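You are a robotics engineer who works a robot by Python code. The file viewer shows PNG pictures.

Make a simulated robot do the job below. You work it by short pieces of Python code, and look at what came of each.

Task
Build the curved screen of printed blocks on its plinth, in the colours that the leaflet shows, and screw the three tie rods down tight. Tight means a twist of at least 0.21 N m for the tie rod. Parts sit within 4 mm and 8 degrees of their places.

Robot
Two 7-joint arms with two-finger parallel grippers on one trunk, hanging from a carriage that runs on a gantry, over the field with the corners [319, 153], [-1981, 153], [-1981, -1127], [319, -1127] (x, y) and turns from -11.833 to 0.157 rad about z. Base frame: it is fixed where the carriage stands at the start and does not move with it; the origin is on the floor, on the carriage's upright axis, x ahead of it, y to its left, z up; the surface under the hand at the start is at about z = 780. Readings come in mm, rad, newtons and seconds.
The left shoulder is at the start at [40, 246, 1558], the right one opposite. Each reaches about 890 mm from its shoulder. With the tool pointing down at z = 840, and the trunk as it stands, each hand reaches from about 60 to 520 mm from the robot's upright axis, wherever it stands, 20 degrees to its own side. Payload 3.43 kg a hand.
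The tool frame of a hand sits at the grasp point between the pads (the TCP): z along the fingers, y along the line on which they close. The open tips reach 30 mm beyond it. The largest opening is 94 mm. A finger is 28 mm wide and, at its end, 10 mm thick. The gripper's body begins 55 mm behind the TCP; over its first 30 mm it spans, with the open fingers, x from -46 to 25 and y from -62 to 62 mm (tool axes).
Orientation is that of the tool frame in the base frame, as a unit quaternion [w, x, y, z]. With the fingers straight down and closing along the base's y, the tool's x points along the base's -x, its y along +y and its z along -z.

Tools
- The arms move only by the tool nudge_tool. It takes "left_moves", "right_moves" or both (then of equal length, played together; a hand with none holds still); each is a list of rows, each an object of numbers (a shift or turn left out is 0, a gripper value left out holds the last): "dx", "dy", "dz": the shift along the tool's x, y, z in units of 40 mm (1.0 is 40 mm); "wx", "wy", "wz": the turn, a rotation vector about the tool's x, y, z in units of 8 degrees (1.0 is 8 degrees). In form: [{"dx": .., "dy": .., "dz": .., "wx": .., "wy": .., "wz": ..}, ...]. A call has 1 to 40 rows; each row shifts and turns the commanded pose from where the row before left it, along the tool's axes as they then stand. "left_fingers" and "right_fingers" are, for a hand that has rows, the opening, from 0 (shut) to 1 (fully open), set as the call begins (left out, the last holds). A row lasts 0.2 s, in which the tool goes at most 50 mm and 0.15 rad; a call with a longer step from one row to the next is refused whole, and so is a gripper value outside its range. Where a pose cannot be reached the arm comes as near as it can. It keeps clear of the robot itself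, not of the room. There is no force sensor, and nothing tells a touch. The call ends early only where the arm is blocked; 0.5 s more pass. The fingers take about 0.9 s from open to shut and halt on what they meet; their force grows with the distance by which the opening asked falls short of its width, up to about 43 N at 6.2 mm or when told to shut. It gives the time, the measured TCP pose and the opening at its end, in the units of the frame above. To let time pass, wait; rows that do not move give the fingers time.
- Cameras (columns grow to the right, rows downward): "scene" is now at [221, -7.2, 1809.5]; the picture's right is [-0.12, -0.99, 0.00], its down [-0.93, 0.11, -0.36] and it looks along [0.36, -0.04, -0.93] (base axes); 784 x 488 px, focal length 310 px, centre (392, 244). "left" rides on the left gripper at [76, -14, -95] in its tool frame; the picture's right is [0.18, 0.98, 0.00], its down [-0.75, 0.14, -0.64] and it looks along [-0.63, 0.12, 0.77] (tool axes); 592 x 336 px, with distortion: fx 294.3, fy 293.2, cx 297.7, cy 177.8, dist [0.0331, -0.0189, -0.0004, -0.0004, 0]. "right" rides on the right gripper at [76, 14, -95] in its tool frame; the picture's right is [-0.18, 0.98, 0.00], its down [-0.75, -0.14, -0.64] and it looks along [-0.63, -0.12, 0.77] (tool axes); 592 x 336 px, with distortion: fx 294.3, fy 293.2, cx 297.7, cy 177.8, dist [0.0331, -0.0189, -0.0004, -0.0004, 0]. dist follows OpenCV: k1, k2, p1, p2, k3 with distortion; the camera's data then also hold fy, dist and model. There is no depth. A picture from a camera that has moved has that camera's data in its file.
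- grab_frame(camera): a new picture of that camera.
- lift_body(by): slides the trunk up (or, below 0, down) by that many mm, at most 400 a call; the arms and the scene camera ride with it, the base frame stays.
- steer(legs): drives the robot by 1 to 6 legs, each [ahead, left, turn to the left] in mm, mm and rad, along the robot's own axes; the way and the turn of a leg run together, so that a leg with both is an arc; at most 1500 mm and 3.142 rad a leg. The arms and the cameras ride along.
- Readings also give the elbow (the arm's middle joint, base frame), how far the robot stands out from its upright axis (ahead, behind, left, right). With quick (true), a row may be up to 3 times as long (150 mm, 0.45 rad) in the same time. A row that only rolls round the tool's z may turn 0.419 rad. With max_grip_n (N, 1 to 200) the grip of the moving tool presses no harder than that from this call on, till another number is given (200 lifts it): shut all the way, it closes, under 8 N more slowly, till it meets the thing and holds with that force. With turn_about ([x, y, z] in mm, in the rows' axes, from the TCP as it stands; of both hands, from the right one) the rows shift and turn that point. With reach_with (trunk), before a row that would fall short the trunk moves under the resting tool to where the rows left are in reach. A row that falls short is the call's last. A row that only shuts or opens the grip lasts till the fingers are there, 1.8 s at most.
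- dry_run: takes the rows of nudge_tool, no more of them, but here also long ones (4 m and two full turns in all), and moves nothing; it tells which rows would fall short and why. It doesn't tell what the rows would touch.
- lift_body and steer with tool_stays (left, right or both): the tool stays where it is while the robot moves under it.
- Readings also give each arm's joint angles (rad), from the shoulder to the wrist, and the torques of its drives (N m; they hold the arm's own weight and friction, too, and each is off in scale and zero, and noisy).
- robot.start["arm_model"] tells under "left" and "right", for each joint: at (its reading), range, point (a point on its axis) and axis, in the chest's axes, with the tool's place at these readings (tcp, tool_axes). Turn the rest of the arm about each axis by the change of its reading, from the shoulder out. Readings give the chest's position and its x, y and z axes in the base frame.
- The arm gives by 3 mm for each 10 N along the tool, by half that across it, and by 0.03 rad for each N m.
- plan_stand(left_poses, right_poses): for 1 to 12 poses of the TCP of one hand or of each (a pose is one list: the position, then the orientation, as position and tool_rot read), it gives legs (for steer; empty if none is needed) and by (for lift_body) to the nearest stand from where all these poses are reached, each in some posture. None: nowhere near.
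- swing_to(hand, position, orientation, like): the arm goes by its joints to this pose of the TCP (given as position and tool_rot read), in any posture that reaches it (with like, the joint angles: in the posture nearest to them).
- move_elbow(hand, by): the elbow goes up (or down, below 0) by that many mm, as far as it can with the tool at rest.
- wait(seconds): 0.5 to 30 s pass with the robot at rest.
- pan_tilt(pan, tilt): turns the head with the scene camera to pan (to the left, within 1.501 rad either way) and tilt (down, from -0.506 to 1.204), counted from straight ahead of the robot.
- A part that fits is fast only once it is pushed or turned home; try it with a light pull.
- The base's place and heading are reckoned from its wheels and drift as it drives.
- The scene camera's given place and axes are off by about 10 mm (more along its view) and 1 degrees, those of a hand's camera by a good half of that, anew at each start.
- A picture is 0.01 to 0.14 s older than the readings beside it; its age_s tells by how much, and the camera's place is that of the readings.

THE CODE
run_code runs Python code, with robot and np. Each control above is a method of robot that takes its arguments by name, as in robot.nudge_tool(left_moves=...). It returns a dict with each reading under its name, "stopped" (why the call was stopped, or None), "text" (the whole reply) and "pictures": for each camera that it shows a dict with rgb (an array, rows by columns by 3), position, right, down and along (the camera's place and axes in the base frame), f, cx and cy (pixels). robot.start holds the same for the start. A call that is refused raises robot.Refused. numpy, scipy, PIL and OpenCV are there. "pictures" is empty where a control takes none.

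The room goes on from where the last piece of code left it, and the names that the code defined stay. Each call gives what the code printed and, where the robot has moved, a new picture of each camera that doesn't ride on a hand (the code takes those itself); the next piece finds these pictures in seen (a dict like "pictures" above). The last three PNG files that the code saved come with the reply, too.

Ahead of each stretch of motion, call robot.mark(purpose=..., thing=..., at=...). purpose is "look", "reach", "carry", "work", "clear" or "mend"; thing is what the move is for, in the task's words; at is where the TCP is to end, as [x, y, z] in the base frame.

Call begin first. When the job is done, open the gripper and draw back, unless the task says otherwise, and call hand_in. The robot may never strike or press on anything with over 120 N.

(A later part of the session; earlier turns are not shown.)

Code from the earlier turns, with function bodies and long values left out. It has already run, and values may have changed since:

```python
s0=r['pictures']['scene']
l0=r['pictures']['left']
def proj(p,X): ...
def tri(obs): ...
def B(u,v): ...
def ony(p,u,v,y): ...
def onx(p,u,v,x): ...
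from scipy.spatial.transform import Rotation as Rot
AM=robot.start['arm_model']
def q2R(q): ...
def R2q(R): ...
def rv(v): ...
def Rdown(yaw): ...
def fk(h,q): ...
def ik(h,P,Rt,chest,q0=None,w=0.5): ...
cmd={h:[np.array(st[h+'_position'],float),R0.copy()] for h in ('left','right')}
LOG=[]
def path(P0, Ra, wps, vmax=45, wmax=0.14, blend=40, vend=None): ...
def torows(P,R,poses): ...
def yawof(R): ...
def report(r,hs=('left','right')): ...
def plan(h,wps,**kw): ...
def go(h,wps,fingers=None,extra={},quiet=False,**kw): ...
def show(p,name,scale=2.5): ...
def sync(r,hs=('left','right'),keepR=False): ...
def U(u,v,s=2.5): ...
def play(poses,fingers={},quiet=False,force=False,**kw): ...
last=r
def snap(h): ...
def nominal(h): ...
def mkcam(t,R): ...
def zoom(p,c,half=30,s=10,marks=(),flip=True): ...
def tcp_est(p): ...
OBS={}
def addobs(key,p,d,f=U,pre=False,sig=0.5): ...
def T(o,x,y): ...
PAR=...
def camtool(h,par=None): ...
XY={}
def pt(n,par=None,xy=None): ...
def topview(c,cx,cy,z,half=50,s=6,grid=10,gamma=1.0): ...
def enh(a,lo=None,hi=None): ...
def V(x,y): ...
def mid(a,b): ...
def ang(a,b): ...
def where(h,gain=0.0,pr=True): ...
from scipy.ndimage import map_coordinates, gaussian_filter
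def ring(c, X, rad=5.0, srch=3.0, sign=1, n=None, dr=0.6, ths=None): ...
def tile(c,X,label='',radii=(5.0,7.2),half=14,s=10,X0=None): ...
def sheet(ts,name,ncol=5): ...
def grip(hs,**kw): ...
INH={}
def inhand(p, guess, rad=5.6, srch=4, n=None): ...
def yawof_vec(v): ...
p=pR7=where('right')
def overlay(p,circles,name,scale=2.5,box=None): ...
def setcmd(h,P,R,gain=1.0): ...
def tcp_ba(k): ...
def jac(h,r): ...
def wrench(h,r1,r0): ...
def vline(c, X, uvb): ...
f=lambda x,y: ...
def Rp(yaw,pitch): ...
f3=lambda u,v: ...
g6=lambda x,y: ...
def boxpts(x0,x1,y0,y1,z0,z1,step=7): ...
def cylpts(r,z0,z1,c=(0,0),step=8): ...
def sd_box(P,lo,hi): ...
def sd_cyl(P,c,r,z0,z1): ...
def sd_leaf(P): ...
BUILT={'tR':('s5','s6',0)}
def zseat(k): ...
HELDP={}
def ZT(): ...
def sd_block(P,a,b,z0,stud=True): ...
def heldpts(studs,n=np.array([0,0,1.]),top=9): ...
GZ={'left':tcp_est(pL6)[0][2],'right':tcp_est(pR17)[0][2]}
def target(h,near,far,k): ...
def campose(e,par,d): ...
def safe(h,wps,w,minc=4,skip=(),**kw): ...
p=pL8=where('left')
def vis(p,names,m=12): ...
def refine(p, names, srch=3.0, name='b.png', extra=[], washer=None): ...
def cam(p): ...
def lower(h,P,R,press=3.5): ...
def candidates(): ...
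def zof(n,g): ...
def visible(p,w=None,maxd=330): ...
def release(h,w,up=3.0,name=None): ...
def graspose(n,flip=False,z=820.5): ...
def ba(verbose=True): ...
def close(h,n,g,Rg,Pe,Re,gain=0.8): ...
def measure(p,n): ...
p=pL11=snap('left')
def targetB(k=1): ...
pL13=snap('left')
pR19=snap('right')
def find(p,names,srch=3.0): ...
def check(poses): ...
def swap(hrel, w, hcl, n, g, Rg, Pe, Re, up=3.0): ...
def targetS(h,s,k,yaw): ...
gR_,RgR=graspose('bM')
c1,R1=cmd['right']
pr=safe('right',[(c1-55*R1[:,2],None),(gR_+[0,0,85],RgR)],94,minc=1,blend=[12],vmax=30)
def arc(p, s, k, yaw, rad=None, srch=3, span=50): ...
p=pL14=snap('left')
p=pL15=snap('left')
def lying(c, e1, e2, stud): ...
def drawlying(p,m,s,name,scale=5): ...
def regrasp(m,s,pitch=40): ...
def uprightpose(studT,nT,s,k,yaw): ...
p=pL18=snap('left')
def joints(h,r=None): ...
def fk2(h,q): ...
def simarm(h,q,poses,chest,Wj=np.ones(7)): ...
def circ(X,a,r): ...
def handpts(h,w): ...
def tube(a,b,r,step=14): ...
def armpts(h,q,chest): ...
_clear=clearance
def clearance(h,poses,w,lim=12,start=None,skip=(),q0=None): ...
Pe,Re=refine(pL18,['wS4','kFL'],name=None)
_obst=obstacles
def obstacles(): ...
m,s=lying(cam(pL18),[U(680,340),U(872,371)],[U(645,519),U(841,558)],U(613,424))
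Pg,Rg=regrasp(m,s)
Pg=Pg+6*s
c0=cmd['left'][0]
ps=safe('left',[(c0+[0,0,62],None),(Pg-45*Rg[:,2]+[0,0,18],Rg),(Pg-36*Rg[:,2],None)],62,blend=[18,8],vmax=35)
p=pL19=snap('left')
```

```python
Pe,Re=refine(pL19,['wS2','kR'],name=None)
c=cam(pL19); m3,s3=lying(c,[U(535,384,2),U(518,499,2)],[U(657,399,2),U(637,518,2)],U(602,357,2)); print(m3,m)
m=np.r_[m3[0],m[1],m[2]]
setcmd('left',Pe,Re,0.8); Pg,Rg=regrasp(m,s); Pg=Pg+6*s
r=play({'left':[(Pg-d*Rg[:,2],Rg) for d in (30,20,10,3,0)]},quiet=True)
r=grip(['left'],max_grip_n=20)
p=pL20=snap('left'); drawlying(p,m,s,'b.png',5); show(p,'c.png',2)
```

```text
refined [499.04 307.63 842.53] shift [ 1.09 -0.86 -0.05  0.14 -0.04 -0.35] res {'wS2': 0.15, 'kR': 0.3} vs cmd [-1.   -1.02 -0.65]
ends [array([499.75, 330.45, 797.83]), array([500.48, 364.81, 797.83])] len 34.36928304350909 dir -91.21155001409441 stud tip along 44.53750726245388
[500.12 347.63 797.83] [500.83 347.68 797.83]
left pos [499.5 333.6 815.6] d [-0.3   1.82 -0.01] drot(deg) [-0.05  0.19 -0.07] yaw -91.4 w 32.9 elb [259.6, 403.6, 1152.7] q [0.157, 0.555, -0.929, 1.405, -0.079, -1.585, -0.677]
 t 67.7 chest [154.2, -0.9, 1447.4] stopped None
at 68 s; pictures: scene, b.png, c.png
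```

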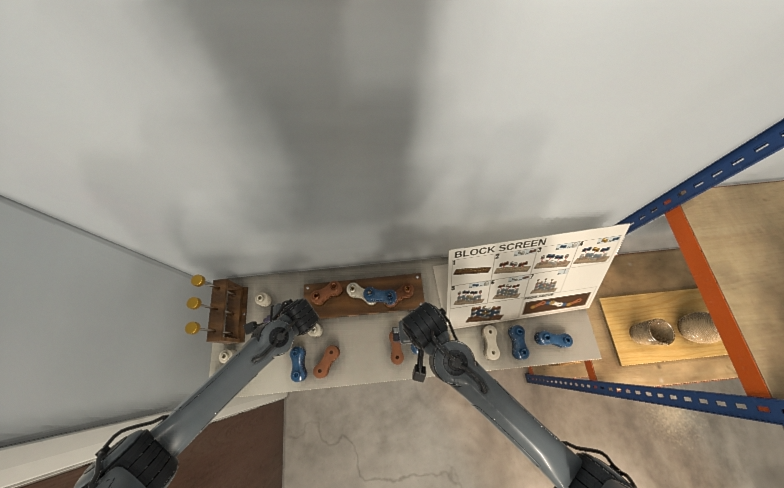

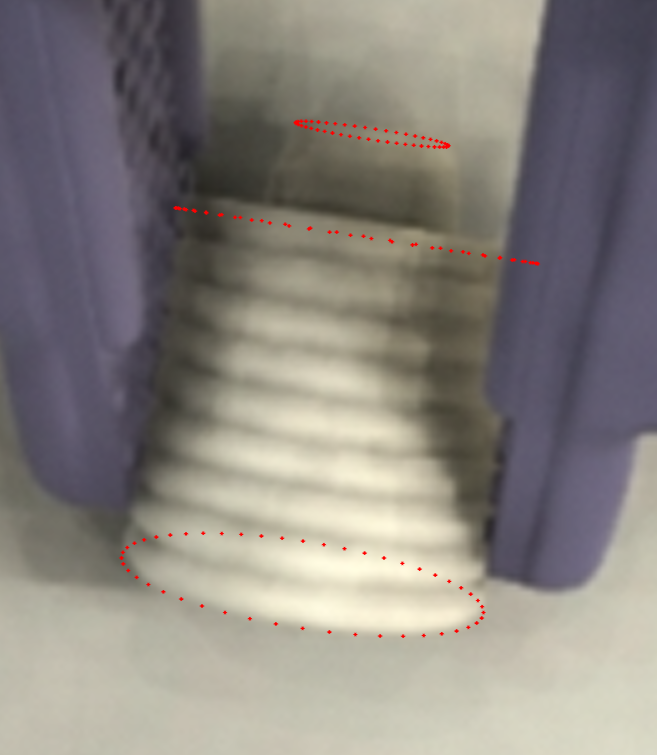

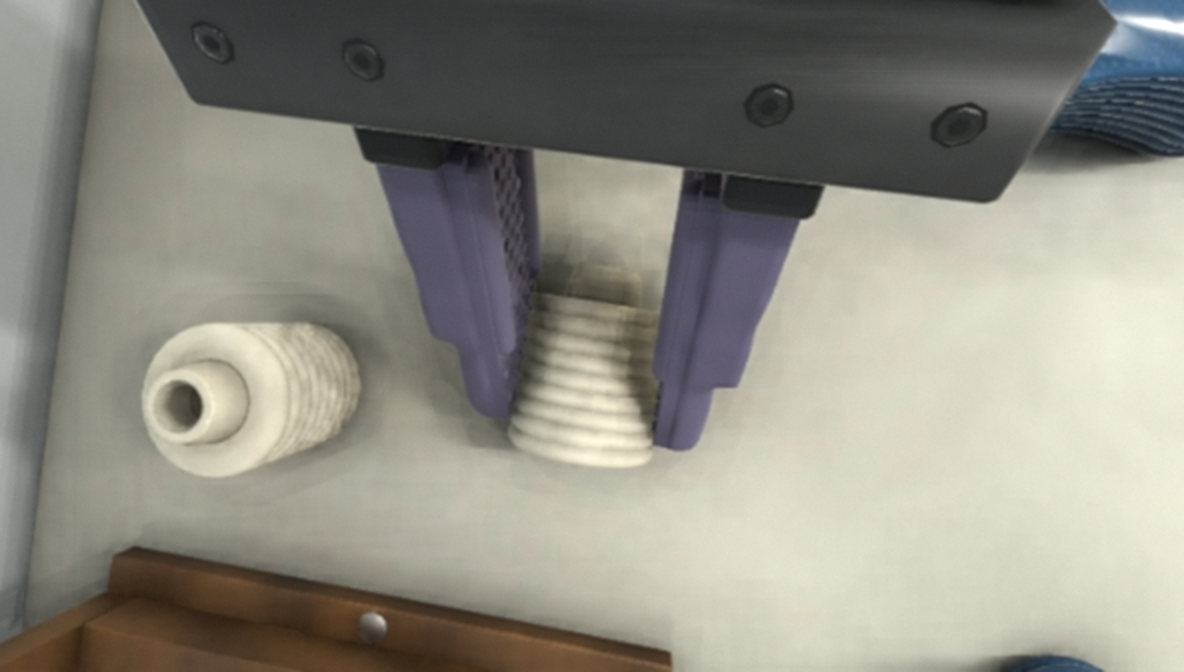

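```python
Pe,Re=refine(pL20,['wS2','kR'],name=None)
studT=Re.T@(m+27*s-Pe); nT=Re.T@(-s); studT[1]=0; nT[1]=0; nT/=np.linalg.norm(nT); print(studT,nT)
HELDP['left']=heldpts([studT],nT); setcmd('left',Pe,Re,0.7)
Pu,Ru=uprightpose(studT,nT,'s1',1,-50); c0=cmd['left'][0]
robot.mark(purpose='mend',thing='white single, upright to stud 1',at=Pu.tolist())
ps=safe('left',[(c0+[0,0,50],None),(Pu+[-8,10,48],Ru),(Pu+[0,0,19],None)],33,skip=('table',),blend=[18,15],vmax=30,wmax=0.12); print(len(ps),clearance.q[-1])
r=play({'left':ps})
p=pL21=snap('left'); show(p,'c.png',2); print(visible(p))
```

```text
refined [500.1  332.1  815.32] shift [ 0.36  0.19 -0.13 -0.36 -0.02  0.23] res {'wS2': 0.25, 'kR': 0.35} vs cmd [ 0.3   0.32 -0.29]
[-19.98   0.     6.1 ] [0.77 0.   0.64]
left clearance []
18 [-0.07 -0.2   0.71  1.52 -1.37 -0.77 -0.32]
left pos [556.  211.2 896.8] d [-0.17 -0.17 -0.5 ] drot(deg) [ 0.21 -0.28 -0.14] yaw -50.6 w 33.1 elb [144.4, 304.5, 1114.9] q [-0.23, 0.154, 0.25, 1.595, -1.07, -0.442, -0.068]
 t 72.9 chest [153.8, 0.1, 1447.7] stopped None
[]
at 73 s; pictures: scene, c.png
```

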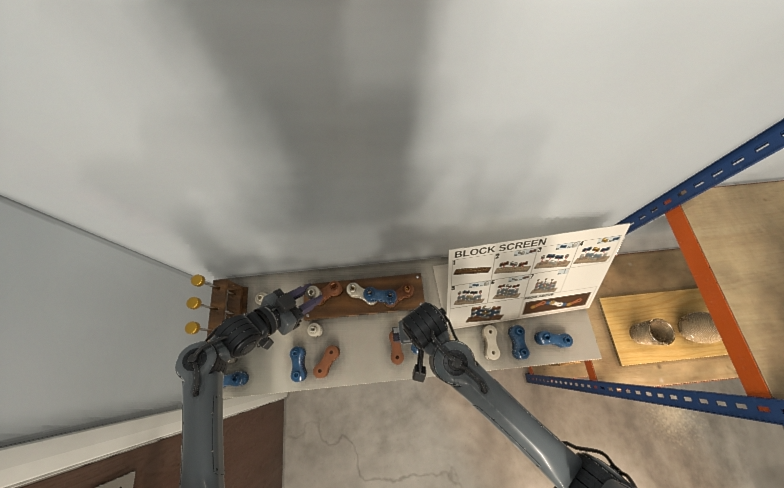

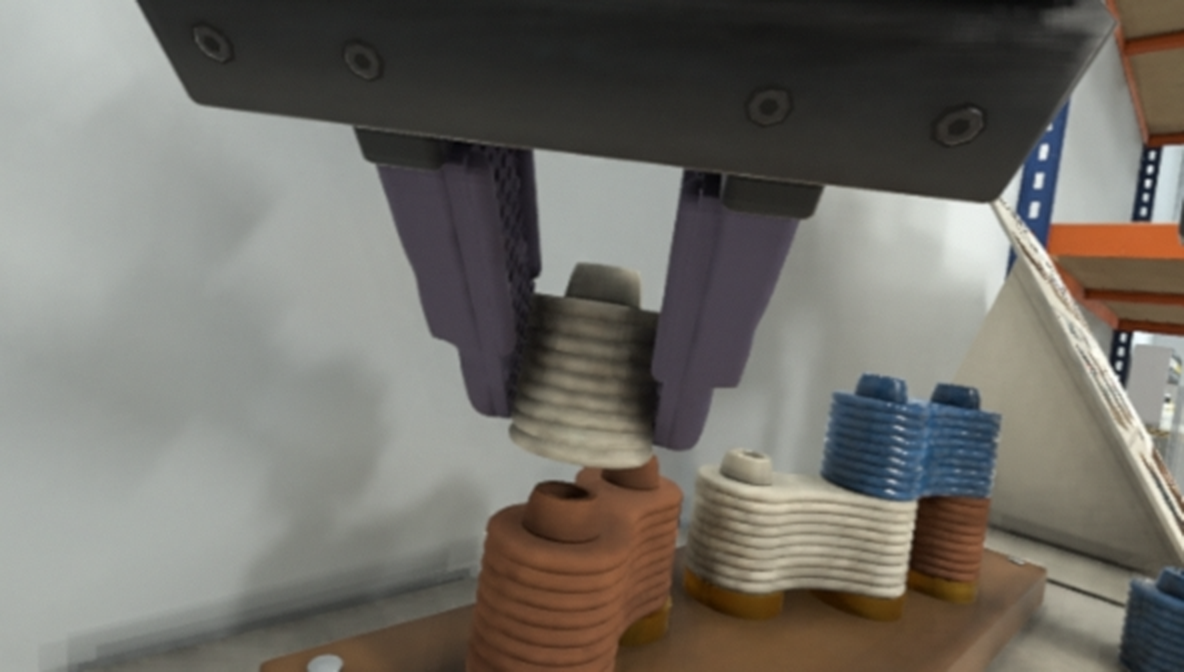

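```python
o,ts=find(pL21,['s1_1','kBL'],4); sheet(ts,'b.png')
Pe,Re=tcp_est(pL21); X=Pe+Re@studT; print(X,XY['s1'],Re@nT)
overlay(pL21,[(pt(n),7.5,(0,255,0)) for n in ('s1_1','s2_1','s3_1','s4_2','s5_2')]+[(np.r_[XY['s1'],zseat(1)-2],17.6,(0,255,0)),(pt('kBL'),4,(0,255,0)),(X,7.5,(255,0,0)),(X-[0,0,43],17.6,(255,0,0))],'a.png',4,(550,450,2150,1344))
```

```text
[566.42 197.87 909.49] [567.41 197.96] [ 0.  0. -1.]
at 73 s; pictures: b.png, a.png
```

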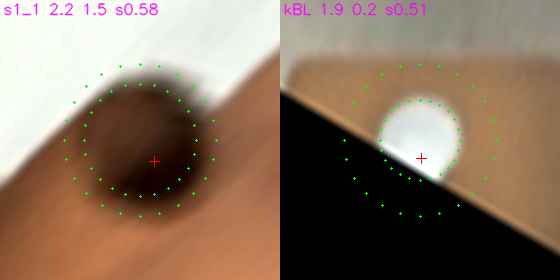

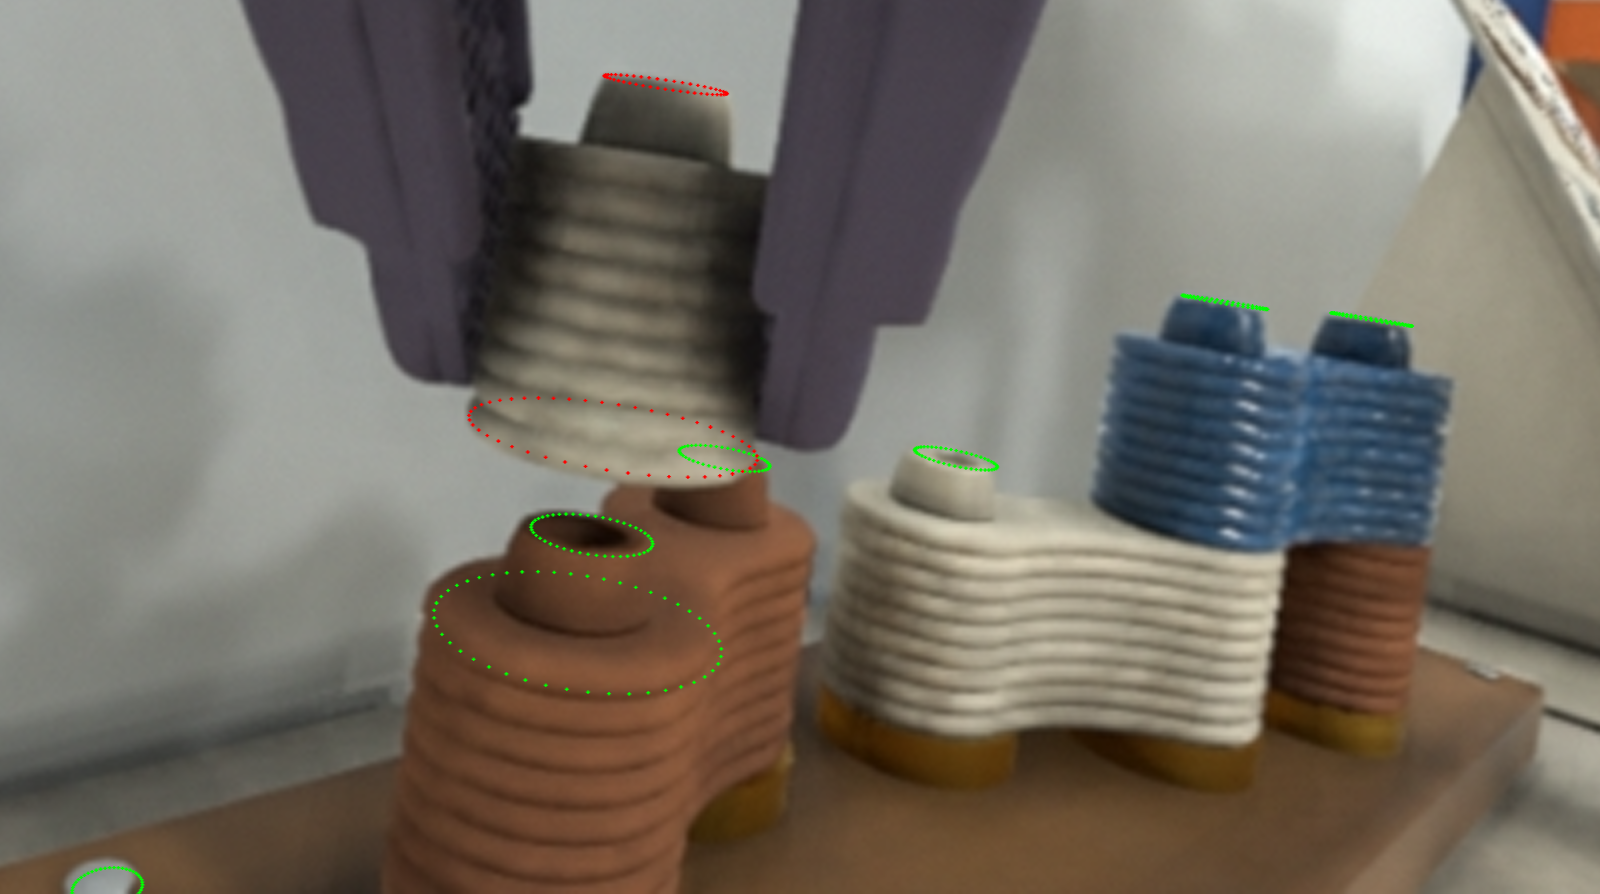

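```python
setcmd('left',Pe-[1.4,1.1,0],Re,0.9)
Pu,Ru=uprightpose(studT,nT,'s1',1,-50)
p=pL22=lower('left',Pu,Ru,3.0); show(p,'c.png',2)
```

```text
left seat: est-target [ 1.03  0.59 -0.17]
at 74 s; pictures: scene, c.png
```

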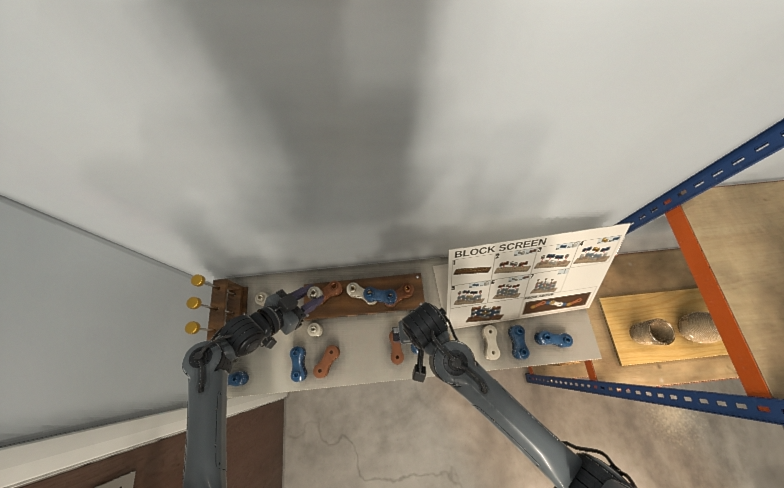

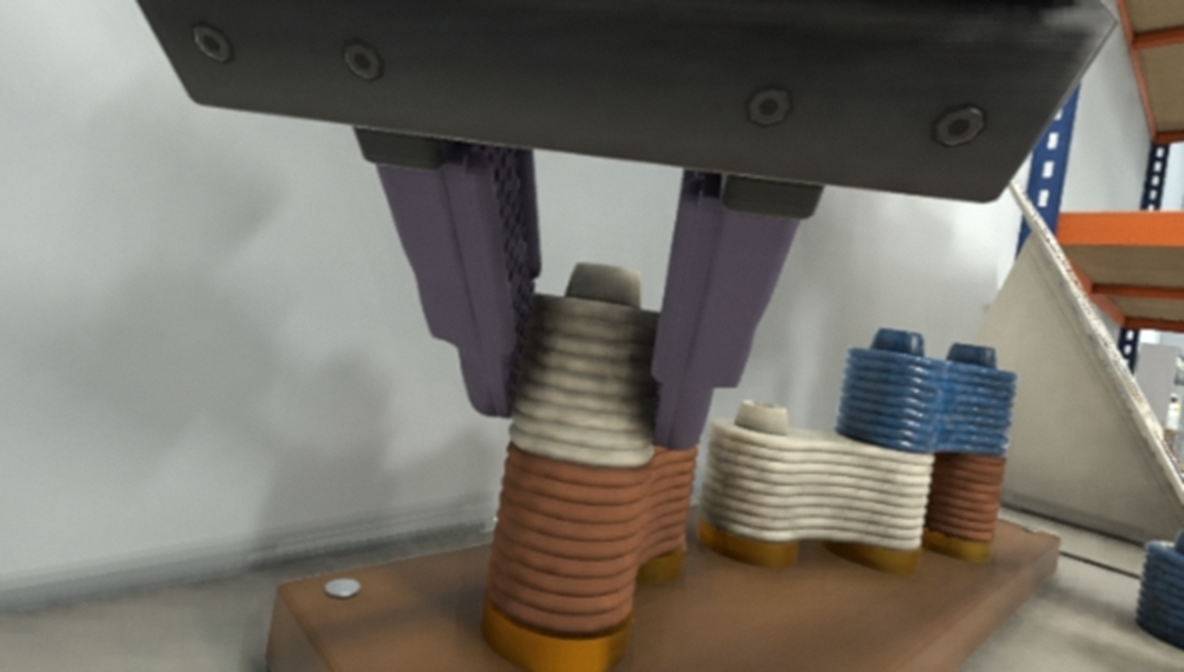

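```python
robot.mark(purpose='clear',thing='white single',at=(Pu-45*Ru[:,2]).tolist())
release('left',54,up=2.5); BUILT['wS3']=('s1','s1',1)
c0,Rc=cmd['left']; gs=np.r_[XY['wS2'],816.5]; Rs=Rdown(0)
pl=safe('left',[(c0-40*Rc[:,2]+[0,0,12],None),(gs+[-5,-10,85],Rs),(gs+[0,0,50],None),(gs,None)],54,blend=[12,15,5],vmax=35); print(clearance.q[-1])
gR_,RgR=graspose('bM'); c1=cmd['right'][0]
pr=[(c1+(gR_-c1)*t,RgR) for t in (0.05,0.12,0.2,0.3,0.45,0.62,0.8,0.93,1.0)]; print(clearance('right',pr,45))
robot.mark(purpose='reach',thing='white single and blue block',at=gs.tolist())
r=play({'left':pl,'right':pr},{'right':45})
pL23=snap('left'); pR21=snap('right'); print(visible(pL23),visible(pR21))
PeL,ReL=refine(pL23,visible(pL23),name='a.png'); PeR,ReR=refine(pR21,visible(pR21),name='b.png'); show(pL23,'c.png',1.5)
```

```text
left open 53.9
left clearance [(-5.1, 'arm', 'rod2', 'row 13'), (6.4, 'fingers', 'table', 'row 13'), (7.3, 'arm', 'rod1', 'row 13'), (9.3, 'fingers', 'wS2', 'row 12'), (9.3, 'fingers', 'wS3', 'row 0')]
Traceback (most recent call last):
  File "code65", line 5, in <module>
    pl=safe('left',[(c0-40*Rc[:,2]+[0,0,12],None),(gs+[-5,-10,85],Rs),(gs+[0,0,50],None),(gs,None)],54,blend=[12,15,5],vmax=35); print(clearance.q[-1])
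  File "code38", line 55, in safe
    if cl and cl[0][0]<minc: raise RuntimeError('too close; nothing moved')
                             ^^^^^^^^^^^^^^^^^^^^^^^^^^^^^^^^^^^^^^^^^^^^^^
RuntimeError: too close; nothing moved
at 75 s; pictures: scene
```

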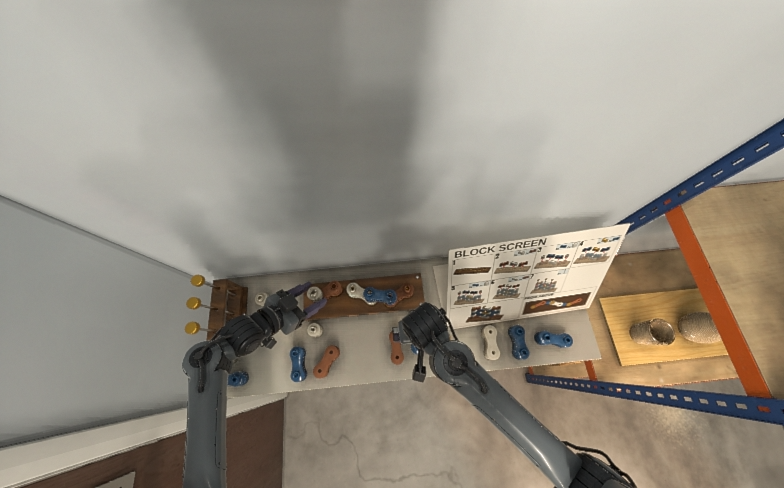

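```python
for yaw in (20,35,50,70,90):
    Rs=Rdown(yaw)
    pl=plan('left',[(c0-40*Rc[:,2]+[0,0,12],None),(gs+[-5,-10,85],Rs),(gs+[0,0,50],None),(gs,None)],blend=[12,15,5],vmax=35)
    print(yaw,len(pl),clearance('left',pl,54,lim=16,skip=('table','wS2','wS3')),clearance.q[-1])
```

```text
20 16 [(-1.7, 'arm', 'rod2', 'row 15'), (-0.6, 'body', 'rack', 'row 14'), (0.6, 'arm', 'rod1', 'row 15'), (8.3, 'body', 'rod3', 'row 13'), (11.2, 'fingers', 'rack', 'row 13'), (15.0, 'fingers', 'tM', 'row 0'), (19.3, 'arm', 'rod3', 'row 15')] [ 0.12  0.26  0.13  1.17 -0.81 -1.23  0.96]
35 17 [(-5.7, 'body', 'rack', 'row 15'), (-4.1, 'arm', 'rod1', 'row 16'), (3.2, 'body', 'rod3', 'row 14'), (12.6, 'fingers', 'rack', 'row 15'), (14.0, 'arm', 'rod2', 'row 16'), (15.3, 'fingers', 'tM', 'row 0'), (23.8, 'arm', 'rod3', 'row 15')] [ 0.1   0.19  0.2   1.21 -0.65 -1.29  1.02]
50 19 [(-6.4, 'body', 'rack', 'row 17'), (12.0, 'body', 'rod3', 'row 16'), (14.6, 'arm', 'rod1', 'row 18'), (15.1, 'fingers', 'tM', 'row 0'), (20.6, 'arm', 'rod2', 'row 18')] [ 0.08  0.13  0.25  1.24 -0.46 -1.33  1.06]
70 21 [(-0.6, 'body', 'rack', 'row 19'), (7.8, 'body', 'rod2', 'row 18'), (15.2, 'fingers', 'tM', 'row 0'), (19.9, 'arm', 'rod3', 'row 20')] [ 0.08  0.06  0.28  1.27 -0.17 -1.36  1.1 ]
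90 23 [(11.5, 'body', 'rack', 'row 22'), (15.1, 'arm', 'rod3', 'row 22'), (15.3, 'fingers', 'tM', 'row 0')] [ 0.09 -0.    0.3   1.27  0.14 -1.36  1.13]
at 75 s; pictures: none, as the robot has not moved
```

```python
pl=safe('left',[(c0-40*Rc[:,2]+[0,0,12],None),((475,262,900),Rdown(0))],54,blend=[12],vmax=35); print(clearance.q[-1],len(pl))
gR_,RgR=graspose('bM'); c1=cmd['right'][0]
pr=[(c1+(gR_-c1)*t,RgR) for t in (0.05,0.12,0.2,0.3,0.45,0.62,0.8,0.93,1.0)]; print(clearance('right',pr,45))
robot.mark(purpose='reach',thing='blue block and white single',at=gR_.tolist())
r=play({'left':pl,'right':pr},{'right':45})
pL23=snap('left'); pR21=snap('right'); print(visible(pL23),visible(pR21))
PeL,ReL=refine(pL23,visible(pL23),name='a.png'); PeR,ReR=refine(pR21,visible(pR21),name='b.png'); show(pL23,'c.png',1.5)
```

```text
left clearance [(9.3, 'fingers', 'wS3', 'row 0')]
[-0.21 -0.12  0.35  1.83 -1.12 -1.62  0.75] 12
[(-0.3, 'fingers', 'cM', 'row 8'), (6.9, 'fingers', 'bM', 'row 8'), (10.4, 'fingers', 'table', 'row 8')]
left pos [476.6 262.4 899.6] d [ 1.6  0.4 -0.4] drot(deg) [-0.11  0.   -0.11] yaw -0.1 w 53.9 elb [152.8, 213.2, 1110.1] q [-0.204, -0.127, 0.349, 1.827, -1.107, -1.621, 0.733]
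right pos [437.2 -64.8 819.9] d [ 1.27  0.5  -0.6 ] drot(deg) [-0.23 -0.11 -0.37] yaw -0.2 w 44.8 elb [152.1, -267.8, 1109.9] q [-0.197, 0.115, -0.635, 1.604, 0.154, -1.375, 0.501]
 t 77.5 chest [153.9, -0.2, 1448.0] stopped None
['cMn', 's3_1'] ['cMf', 'bMf', 'bMn', 'yf']
refined [473.75 262.89 902.86] shift [-2.7   1.42  2.43 -1.02  0.71 -0.1 ] res {'cMn': 0.05, 's3_1': 0.4} vs cmd [-1.25  0.89  2.86]
refined [435.85 -65.46 820.21] shift [-0.82 -0.16  0.18  0.49  0.35  0.3 ] res {'cMf': 0.45, 'bMf': 0.5, 'bMn': 2.25, 'yf': 0.45} vs cmd [-0.08 -0.16 -0.29]
at 78 s; pictures: scene, a.png, b.png, c.png
```

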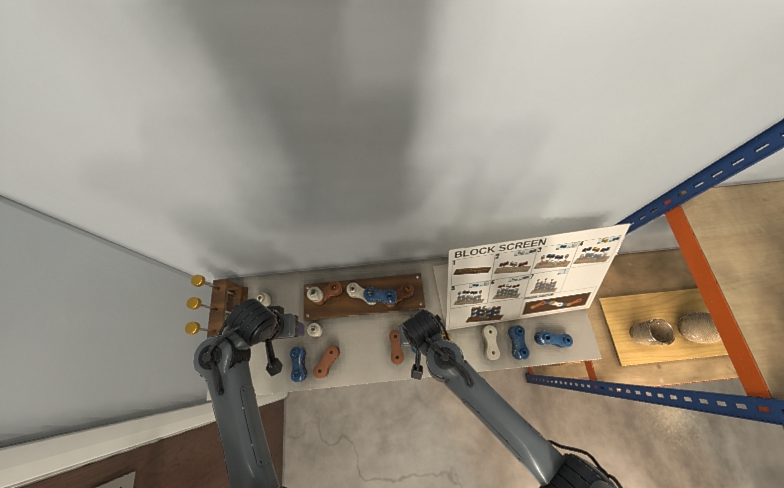

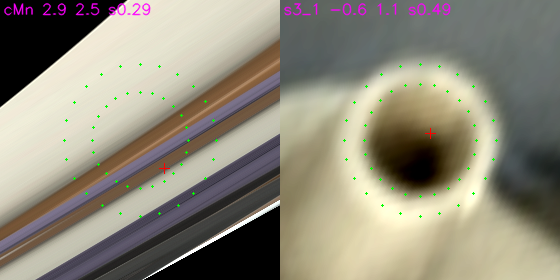

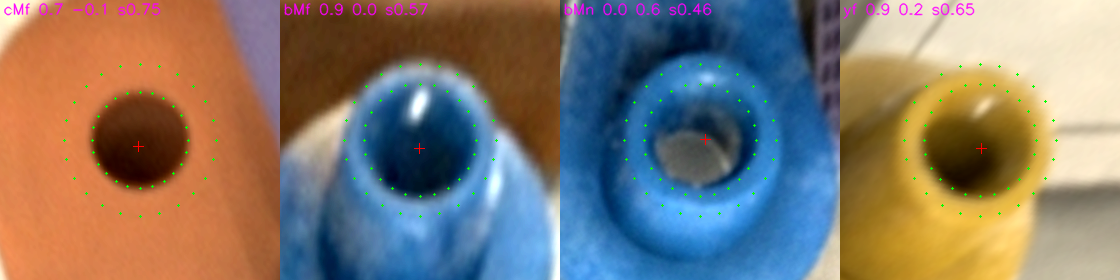

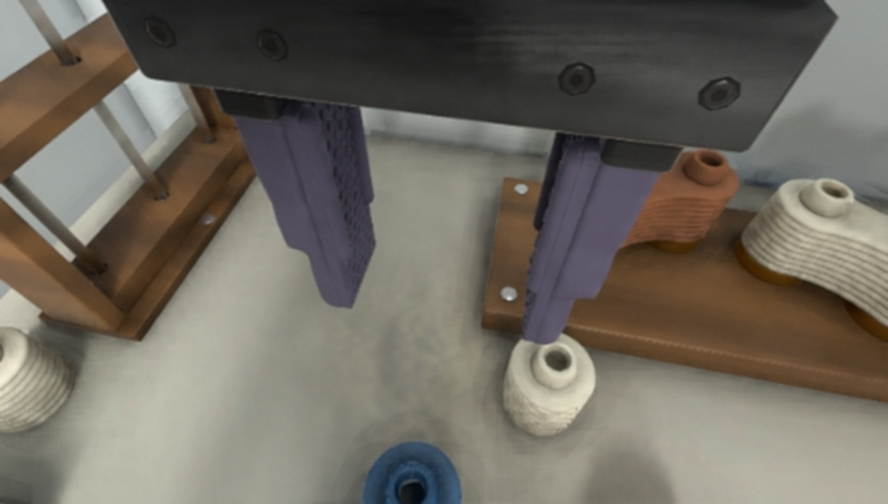

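```python
_vis=visible
def visible(p,w=None,maxd=330,screws=True):
    c=cam(p); C=np.array(c['position']); out=[]
    global candidates
    _c=candidates
    if screws: candidates=lambda:_c()+['kFL','kBL','kBR','kFR','kR']
    try: v=_vis(p,w,maxd)
    finally: candidates=_c
    return [n for n in v if (pt(n)-C)@c['along']/np.linalg.norm(pt(n)-C)>0.62]
pL23.pop('ref')
PeL,ReL=refine(pL23,['s3_1','s2_1','wS4','kFL','kBL','kR'],name=None)
p=close('right','bM',gR_,RgR,PeR,ReR); ts=measure(p,'bM'); c1=cmd['right'][0]
for near,far in (('s3','s2'),('s2','s3')):
    P,R=target('right',near,far,1)
    ps=plan('right',[(c1+[0,0,75],None),(P+[-35,-25,62],R),(P+[0,0,42],None),(P+[0,0,19],None)],blend=[25,25,12],vmax=40)
    print(near,yawof(R),len(ps),clearance('right',ps,26,lim=16,skip=('table',)),clearance.q[-1],check({'right':ps}))
sheet(ts,'b.png')
```

```text
refined [475.7  261.86 901.02] shift [-0.76  0.39  0.59 -0.97 -0.01  0.02] res {'s3_1': 0.8, 's2_1': 0.65, 'wS4': 0.35, 'kFL': 0.15, 'kBL': 0.25, 'kR': 0.25} vs cmd [ 0.7  -0.14  1.02]
right gripped bM width 24.4 z 820.978466075876 [ 0.15 -0.42  0.96]
 in hand ([[26.9, 0.1, -4.5], [-27.1, -0.2, -4.5]], 'L 55.5')
s3 78.1828658573637 15 [(2.6, 'held', 'bB', 'row 8'), (9.8, 'fingers', 'cM', 'row 0'), (12.8, 'fingers', 'bB', 'row 9'), (13.5, 'held', 'tM', 'row 14'), (13.5, 'held', 'wL', 'row 14')] [ 0.39 -0.29 -0.68  0.99 -0.33 -1.46 -0.3 ] True
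right hand would fall short: row 13, 14, 15, 16 (row 13: the arm would meet the robot's body; short by 8.0 mm and 0.07 rad; another posture of the arm reaches the last pose; with reach_with the robot looks for a place from which the rows are in reach)
s2 -101.81713414263632 17 [(-0.9, 'held', 'bB', 'row 7'), (9.9, 'fingers', 'cM', 'row 0'), (13.0, 'fingers', 'bB', 'row 10'), (13.5, 'held', 'tM', 'row 16'), (13.5, 'held', 'wL', 'row 16')] [ 0.33 -0.4  -0.7   0.94  0.55 -1.44  2.02] False
at 79 s; pictures: scene, b.png
```

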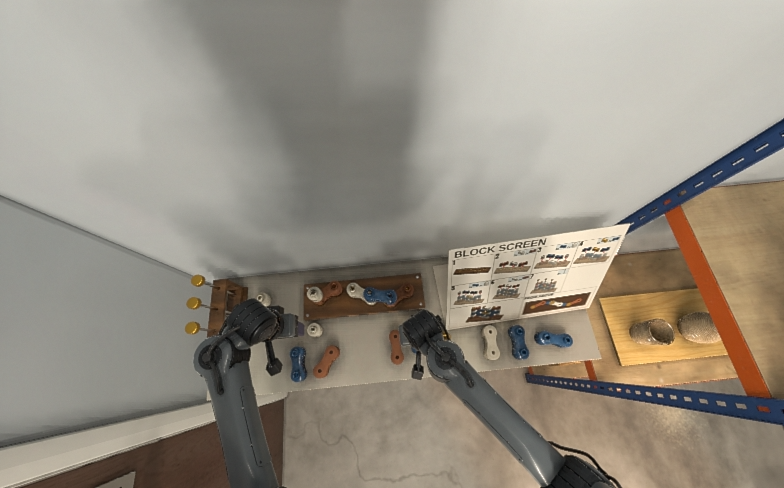

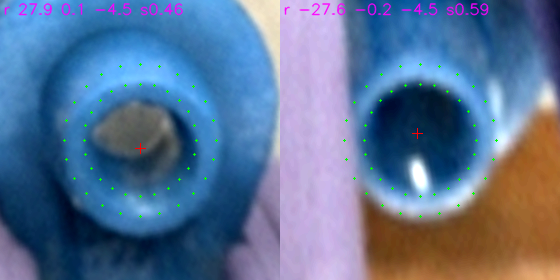

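```python
def measure(p,n):
    h=p['hand']; cap=n[0]=='c'; z=GZ[h]-PAR['g'][1 if cap else 0]
    if n[:2]=='wS': oi,ts=inhand(p,[(0,0,z)]); L=0
    else:
        oi,ts=inhand(p,[(27,0,z),(-27,0,z)],rad=4.8 if cap else 5.6); L=oi[0,0]-oi[1,0]
        e=54-L; oi[0,0]+=0.7*e; oi[1,0]-=0.3*e
    INH[h]=oi; HELDP[h]=heldpts(oi,top=0 if cap else 9); print(' in hand',oi.round(1).tolist(),'L %.1f'%L); return ts
def carry(h,P,R,w,ztop,via=0.3,hover=19,lift=70,**kw):
    c,Rc=cmd[h]; v=Rot.from_matrix(R@Rc.T).as_rotvec(); m=c+(P-c)*via; m[2]=ztop
    return safe(h,[(c+[0,0,lift],None),(m,rv(v*0.45)@Rc),(np.r_[P[:2],ztop],R),(P+[0,0,hover],None)],w,skip=('table',),blend=[25,40,22],vmax=42,**kw)
def hover(h,n,s,k,yaw,name='a.png',ex=[]):
    p=snap(h); w=last[h+'_width']; assert w>20,'lost the block'
    ts=measure(p,n); v=[x for x in visible(p) if x not in ex]
    if v: Pe,Re=refine(p,v,extra=ts)
    else: Pe,Re=tcp_est(p); sheet(ts,'b.png'); print('no marks',Pe-cmd[h][0])
    d,sc=arc(p,s,k,yaw); print(' rim offset',d,sc)
    overlay(p,[(np.r_[XY[s],zseat(k)-1.5],17.6,(0,255,0))],name,2); return p,Pe,Re
P,R=target('right','s3','s2',1)
robot.mark(purpose='carry',thing='blue block to studs 2 and 3, second course',at=P.tolist())
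r=play({'right':carry('right',P,R,25,P[2]+64,minc=8)})
pR22,PeR,ReR=hover('right','bM','s3',1,78)
```

```text
right clearance [(10.4, 'fingers', 'cM', 'row 0')]
right pos [585.2 121.6 904.8] d [ 1.28 -0.76  0.52] drot(deg) [ 0.16 -0.02  0.21] yaw 78.4 w 24.0 elb [462.1, -105.2, 1295.2] q [1.079, -0.335, -1.861, 0.677, -1.136, -0.201, 1.241]
 t 83.9 chest [154.3, 0.1, 1447.4] stopped None
 in hand [[26.7, 0.9, -4.5], [-27.3, -0.4, -4.5]] L 55.9
refined [585.04 120.07 904.6 ] shift [-0.79 -0.93 -0.28 -0.2   0.06  0.14] res {'wS4': 0.05, 'kFL': 0.25} vs cmd [ 1.12 -2.29  0.32]
 rim offset [3.5 3.4] 0.46
at 84 s; pictures: scene, b.png, a.png
```

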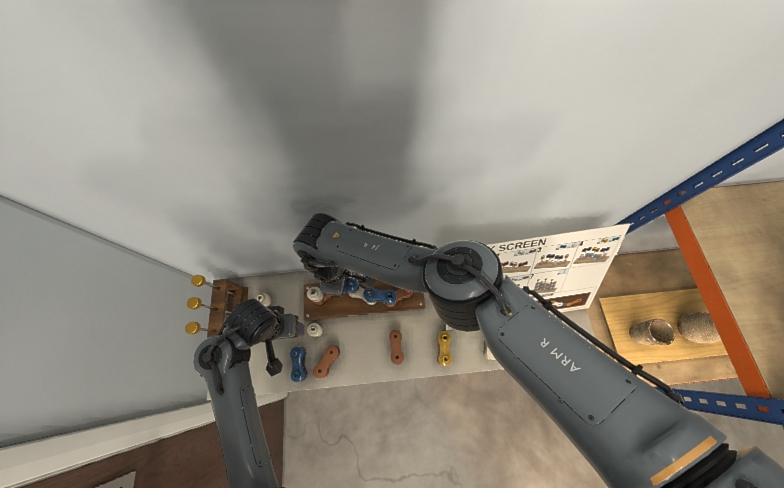

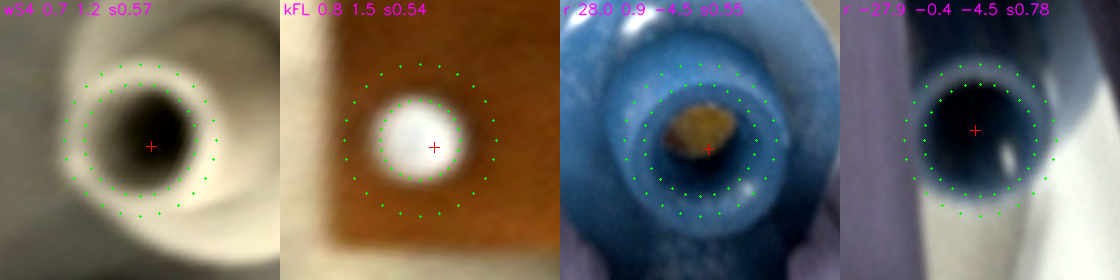

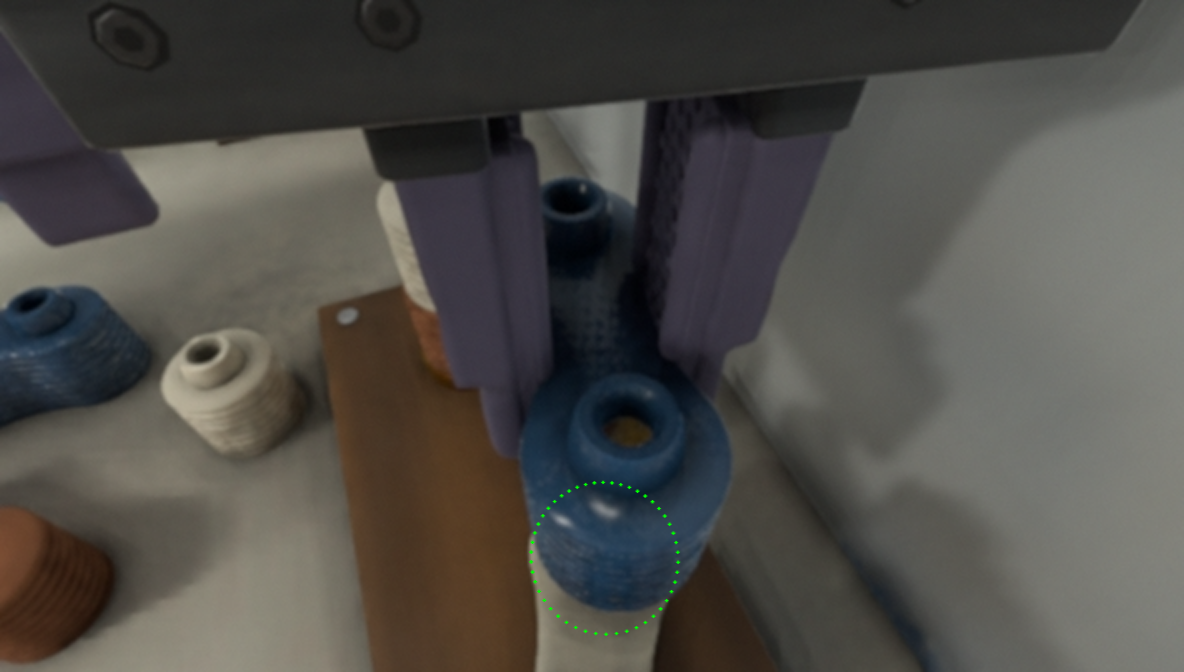

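```python
print(joints('right').round(),last['stands out'],last['robot x, y, heading'])
W=armpts('right',last['right_joint angles'],np.array(last['chest position'])); print('max x',W[:,0].max(),'leaflet',sd_leaf(W).min())
def lobe(p,X,srch=2.0):
    # sideways place of the held block's near lobe, from its outline
    h=p['hand']; c=mkcam(*camtool(h)); g=np.log(gaussian_filter(p['rgb'].astype(float),(0.5,0.5,0))+8)
    th=np.radians(np.r_[np.linspace(78,108,12),-np.linspace(78,108,12)]); dirs=np.stack([np.cos(th),np.sin(th),0*th],1); best=[]
    for dy in np.arange(-srch,srch+.01,0.1):
        for rad in (17.3,17.5,17.7,17.9):
            f=lambda r:np.stack([map_coordinates(g[...,k],proj(c,X+[0,dy,0]+r*dirs)[:,::-1].T,order=1) for k in range(3)],1)
            best.append((np.sqrt(np.linalg.norm(f(rad+.35)-f(rad-.35),axis=1)).mean(),dy,rad))
    return max(best)
for p,z in ((pR22,-4.5),(pR7,-4.2),(pL8,-5.1),(pL11,-4.7)): print(lobe(p,np.array([27,0,z+11])))
```

```text
[[ 194. -173. 1447.]
 [ 194. -246. 1447.]
 [ 279. -213. 1402.]
 [ 463. -106. 1293.]
 [ 600.  111. 1170.]
 [ 587.  119. 1094.]
 [ 587.  119. 1039.]] [506.0, 94.0, 369.0, 319.0] [157.9, 1.1, 0.008]
max x 663.0357818055032 leaflet 206.12338704033922
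(np.float64(0.6379836954284838), np.float64(0.30000000000000204), 17.9)
(np.float64(0.5046606603006288), np.float64(1.7763568394002505e-15), 17.9)
(np.float64(0.9509717906952718), np.float64(1.7763568394002505e-15), 17.9)
(np.float64(0.5180699222197743), np.float64(0.10000000000000187), 17.9)
at 84 s; pictures: none, as the robot has not moved
```

```python
def selfmotion(h,q,sgn,n=40,step=0.06):
    q=np.array(q,float); chest=np.array(last['chest position']); P,R,_,_=fk2(h,q); rg=np.array(AM[h]['range']); out=[]; prev=None
    for i in range(n):
        p,Rc,pts,ax=fk2(h,q); J=np.vstack([np.cross(ax,(p-pts)/1000).T,ax.T]); nv=np.linalg.svd(J)[2][-1]
        if prev is None: nv=nv*sgn*np.sign(nv[2])
        elif nv@prev<0: nv=-nv
        prev=nv; q=q+step*nv
        if np.any(q<rg[:,0]) or np.any(q>rg[:,1]): break
        q=simarm(h,q,[(P+chest,R)],chest)[0]; out.append(q)
    return out
chest=np.array(last['chest position'])
for sgn in (1,-1):
    for q in selfmotion('right',last['right_joint angles'],sgn,60)[::3]:
        print(sgn,q,(fk2('right',q)[2][3]+chest).round(),'max x %.0f'%armpts('right',q,chest)[:,0].max())
q=simarm('right',last['right_joint angles'],[(cmd['right'][0]+[0,2,-d],cmd['right'][1]) for d in (5,10,15,22)],chest)[-1]; print(q,armpts('right',q,chest)[:,0].max())
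```

```text
1 [ 1.07 -0.33 -1.82  0.67 -1.15 -0.23  1.22] [ 462. -107. 1290.] max x 665
1 [ 1.02 -0.32 -1.71  0.65 -1.17 -0.34  1.14] [ 459. -111. 1282.] max x 670
1 [ 0.98 -0.31 -1.6   0.63 -1.19 -0.45  1.07] [ 455. -114. 1273.] max x 674
1 [ 0.94 -0.3  -1.48  0.63 -1.19 -0.56  0.99] [ 451. -117. 1265.] max x 675
1 [ 0.9  -0.29 -1.37  0.63 -1.19 -0.67  0.92] [ 446. -120. 1256.] max x 675
1 [ 0.86 -0.28 -1.26  0.63 -1.19 -0.78  0.84] [ 440. -124. 1247.] max x 673
1 [ 0.81 -0.27 -1.15  0.65 -1.17 -0.89  0.77] [ 434. -127. 1237.] max x 670
1 [ 0.76 -0.27 -1.04  0.67 -1.14 -0.99  0.68] [ 426. -130. 1227.] max x 664
1 [ 0.71 -0.27 -0.95  0.7  -1.1  -1.09  0.59] [ 417. -132. 1216.] max x 657
1 [ 0.66 -0.27 -0.87  0.74 -1.05 -1.18  0.49] [ 406. -134. 1206.] max x 648
1 [ 0.61 -0.27 -0.8   0.78 -0.98 -1.26  0.38] [ 395. -135. 1196.] max x 638
1 [ 0.56 -0.27 -0.74  0.83 -0.89 -1.32  0.27] [ 383. -136. 1187.] max x 631
1 [ 0.51 -0.27 -0.71  0.87 -0.79 -1.37  0.15] [ 372. -136. 1179.] max x 631
1 [ 0.47 -0.27 -0.69  0.91 -0.67 -1.41  0.03] [ 362. -135. 1173.] max x 635
1 [ 0.44 -0.28 -0.68  0.95 -0.56 -1.44 -0.1 ] [ 352. -135. 1167.] max x 638
1 [ 0.41 -0.28 -0.67  0.97 -0.43 -1.45 -0.22] [ 344. -133. 1164.] max x 640
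1 [ 0.39 -0.29 -0.68  1.   -0.3  -1.47 -0.34] [ 337. -131. 1161.] max x 641
1 [ 0.37 -0.3  -0.68  1.01 -0.17 -1.47 -0.46] [ 332. -129. 1159.] max x 642
1 [ 0.35 -0.31 -0.69  1.01 -0.04 -1.48 -0.58] [ 327. -125. 1158.] max x 641
1 [ 0.34 -0.32 -0.7   1.01  0.09 -1.48 -0.7 ] [ 323. -121. 1159.] max x 640
-1 [ 1.09 -0.34 -1.9   0.69 -1.13 -0.17  1.27] [ 465. -105. 1296.] max x 661
-1 [ 1.13 -0.35 -2.01  0.71 -1.09 -0.07  1.35] [ 468. -102. 1305.] max x 654
-1 [ 1.18 -0.37 -2.12  0.75 -1.04  0.02  1.43] [ 471.  -98. 1315.] max x 646
-1 [ 1.22 -0.39 -2.22  0.78 -0.98  0.1   1.52] [ 473.  -94. 1325.] max x 639
[ 1.   -0.4  -1.82  0.5  -1.11 -0.24  1.12] 660.98155774867
at 84 s; pictures: none, as the robot has not moved
```

```python
INH['right']=np.array([[26.5,0.4,-4.5],[-27.5,-0.3,-4.5]])
setcmd('right',PeR,ReR,0.9); P,R=target('right','s3','s2',1); z0=cmd['right'][0][2]
r=play({'right':[(np.r_[P[:2],z0],R)]}); print(r['stands out'])
p=snap('right'); Pe,Re=refine(p,['wS4','kFL','bLMf'],name=None); print(Pe-P, yawof(Re)-yawof(R))
assert np.linalg.norm((Pe-P)[:2])<1.6
def lift(by,**kw):
    global last
    z=last['chest position'][2]; r=robot.lift_body(by=float(by),**kw); last=r
    for h in cmd:
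        if kw.get('tool_stays') not in (h,'both'): cmd[h][0][2]+=by
    LOG.append((r,{h:(cmd[h][0].copy(),cmd[h][1].copy()) for h in cmd})); report(r); return r
r=lift(-(Pe[2]-P[2])-2.5)
p=pR23=snap('right'); Pe,Re=refine(p,['wS4','kFL'],extra=measure(p,'bM')); print(Pe-P); show(p,'a.png',1.5)
```

```text
right pos [584.3 122.9 904.7] d [0.37 0.98 0.13] drot(deg) [ 0.16 -0.02 -0.3 ] yaw 78.3 w 24.0 elb [461.1, -101.2, 1295.2] q [1.077, -0.342, -1.859, 0.67, -1.138, -0.201, 1.243]
 t 84.4 chest [154.3, 0.3, 1447.4] stopped None
[505.0, 94.0, 369.0, 319.0]
refined [583.97 122.05 904.58] shift [-0.79 -1.22 -0.08 -0.23 -0.    0.43] res {'wS4': 0.4, 'kFL': 0.2, 'bLMf': 0.45} vs cmd [0.04 0.13 0.01]
[ 0.04  0.13 19.3 ] -0.2585848441632379
left pos [476.5 262.2 878.2] d [1.5 0.2 0. ] drot(deg) [0.   0.   0.34] yaw 0.3 w 53.9 elb [153.8, 215.5, 1087.0] q [-0.202, -0.127, 0.351, 1.826, -1.115, -1.621, 0.747]
right pos [585.4 123.8 884.6] d [1.47 1.88 1.83] drot(deg) [ 0.09  0.07 -0.21] yaw 78.4 w 24.0 elb [463.7, -103.0, 1274.3] q [1.089, -0.344, -1.874, 0.682, -1.138, -0.185, 1.26]
 t 85.3 chest [153.5, -0.9, 1425.2] stopped None
 in hand [[26.6, 0.9, -4.5], [-27.4, -0.4, -4.5]] L 55.8
refined [584.52 123.4  884.85] shift [-0.29 -0.43  0.02 -0.12  0.09 -0.02] res {'wS4': 0.2, 'kFL': 0.3} vs cmd [0.59 1.47 2.08]
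[ 0.59  1.47 -0.43]
at 85 s; pictures: scene, b.png, a.png
```

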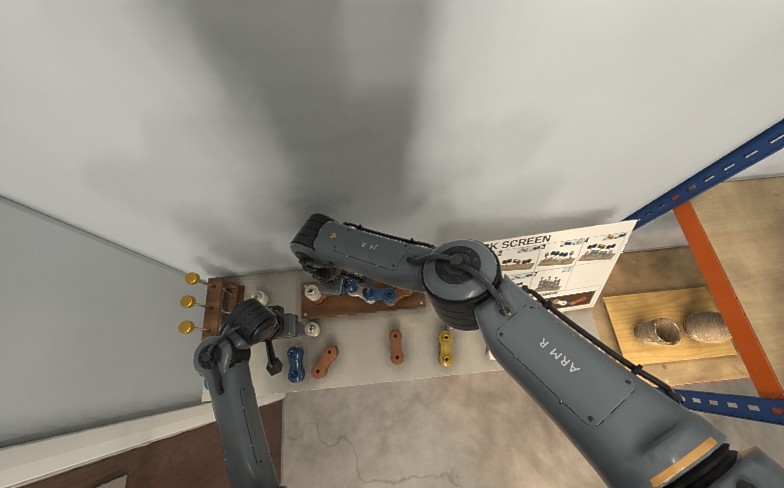

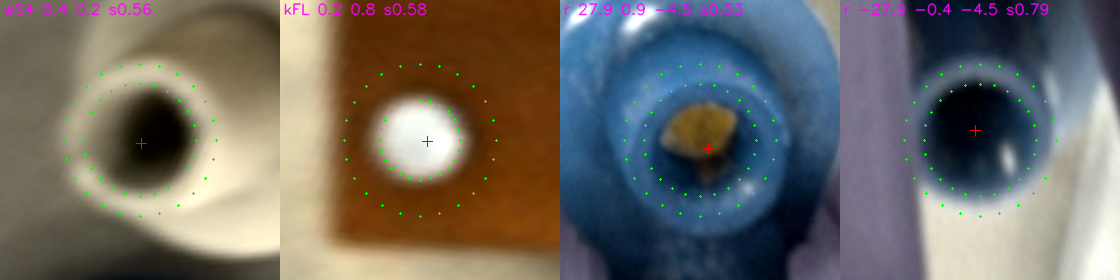

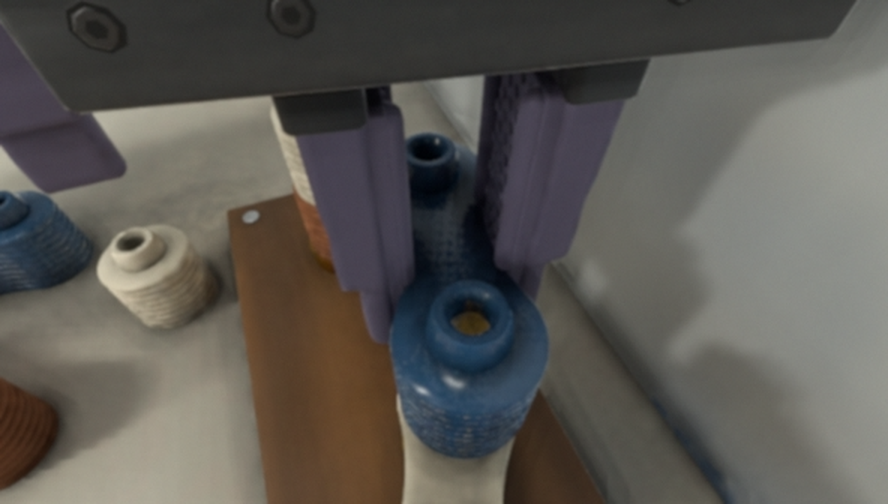

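```python
robot.mark(purpose='clear',thing='blue block',at=(cmd['right'][0]+[0,0,50]).tolist())
HELDP.pop('right'); r=play({'right':[tuple(cmd['right'])]},{'right':44},quiet=True,force=True); print(r['right_width']); assert r['right_width']>40
BUILT['bM']=('s2','s3',1)
r=lift(52)
gR_,RgR=graspose('y'); c1,R1=cmd['right']
pr=plan('right',[(c1+[-70,-25,5],None),(gR_+[0,0,100],RgR),(gR_+[0,0,50],None),(gR_,None)],blend=[30,25,5],vmax=42)
print(len(pr),clearance('right',pr,44,lim=16,skip=('table',)),check({'right':pr})); chest=np.array(last['chest position'])
for q in clearance.q: print(q,(fk2('right',q)[2][3]+chest).round(),armpts('right',q,chest)[:,0].max().round())
```

```text
44.4
left pos [475.5 262.4 929.1] d [ 0.5  0.4 -1.1] drot(deg) [-0.11  0.    0.23] yaw 0.2 w 53.9 elb [155.5, 215.5, 1139.1] q [-0.202, -0.126, 0.349, 1.824, -1.117, -1.62, 0.749]
right pos [584.2 121.9 933.7] d [ 0.27 -0.02 -1.07] drot(deg) [ 0.    0.   -0.21] yaw 78.4 w 44.4 elb [462.2, -99.4, 1321.3] q [1.082, -0.346, -1.876, 0.674, -1.133, -0.187, 1.255]
 t 87.4 chest [154.5, -0.8, 1476.5] stopped None
16 [(6.5, 'fingers', 'y', 'row 15'), (22.5, 'arm', 'wall', 'row 0')] True
[ 1.09 -0.27 -1.85  0.87 -1.15 -0.26  1.34] [ 473. -129. 1320.] 643.0
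[ 1.07 -0.16 -1.84  1.11 -1.19 -0.36  1.48] [ 480. -162. 1312.] 614.0
[ 1.05 -0.07 -1.81  1.27 -1.21 -0.44  1.66] [ 482. -194. 1302.] 597.0
[ 1.02  0.01 -1.79  1.36 -1.23 -0.49  1.81] [ 480. -219. 1294.] 590.0
[ 1.    0.08 -1.78  1.44 -1.24 -0.53  1.95] [ 477. -243. 1287.] 583.0
[ 0.97  0.15 -1.76  1.52 -1.25 -0.58  2.09] [ 472. -266. 1280.] 575.0
[ 0.95  0.21 -1.75  1.59 -1.26 -0.62  2.22] [ 465. -289. 1274.] 567.0
[ 0.92  0.28 -1.73  1.66 -1.26 -0.65  2.34] [ 457. -312. 1270.] 558.0
[ 0.89  0.35 -1.72  1.72 -1.25 -0.69  2.46] [ 447. -334. 1266.] 549.0
[ 0.86  0.42 -1.71  1.77 -1.24 -0.72  2.57] [ 436. -356. 1264.] 540.0
[ 0.83  0.49 -1.7   1.83 -1.23 -0.75  2.68] [ 424. -378. 1262.] 530.0
[ 0.8   0.56 -1.69  1.87 -1.2  -0.77  2.77] [ 410. -400. 1263.] 520.0
[ 0.75  0.62 -1.7   1.86 -1.11 -0.8   2.78] [ 393. -419. 1260.] 508.0
[ 0.71  0.59 -1.74  1.74 -0.95 -0.79  2.64] [ 385. -411. 1247.] 501.0
[ 0.68  0.56 -1.77  1.64 -0.84 -0.76  2.55] [ 381. -402. 1238.] 496.0
[ 0.67  0.55 -1.78  1.59 -0.8  -0.75  2.51] [ 380. -398. 1234.] 494.0
at 87 s; pictures: scene
```

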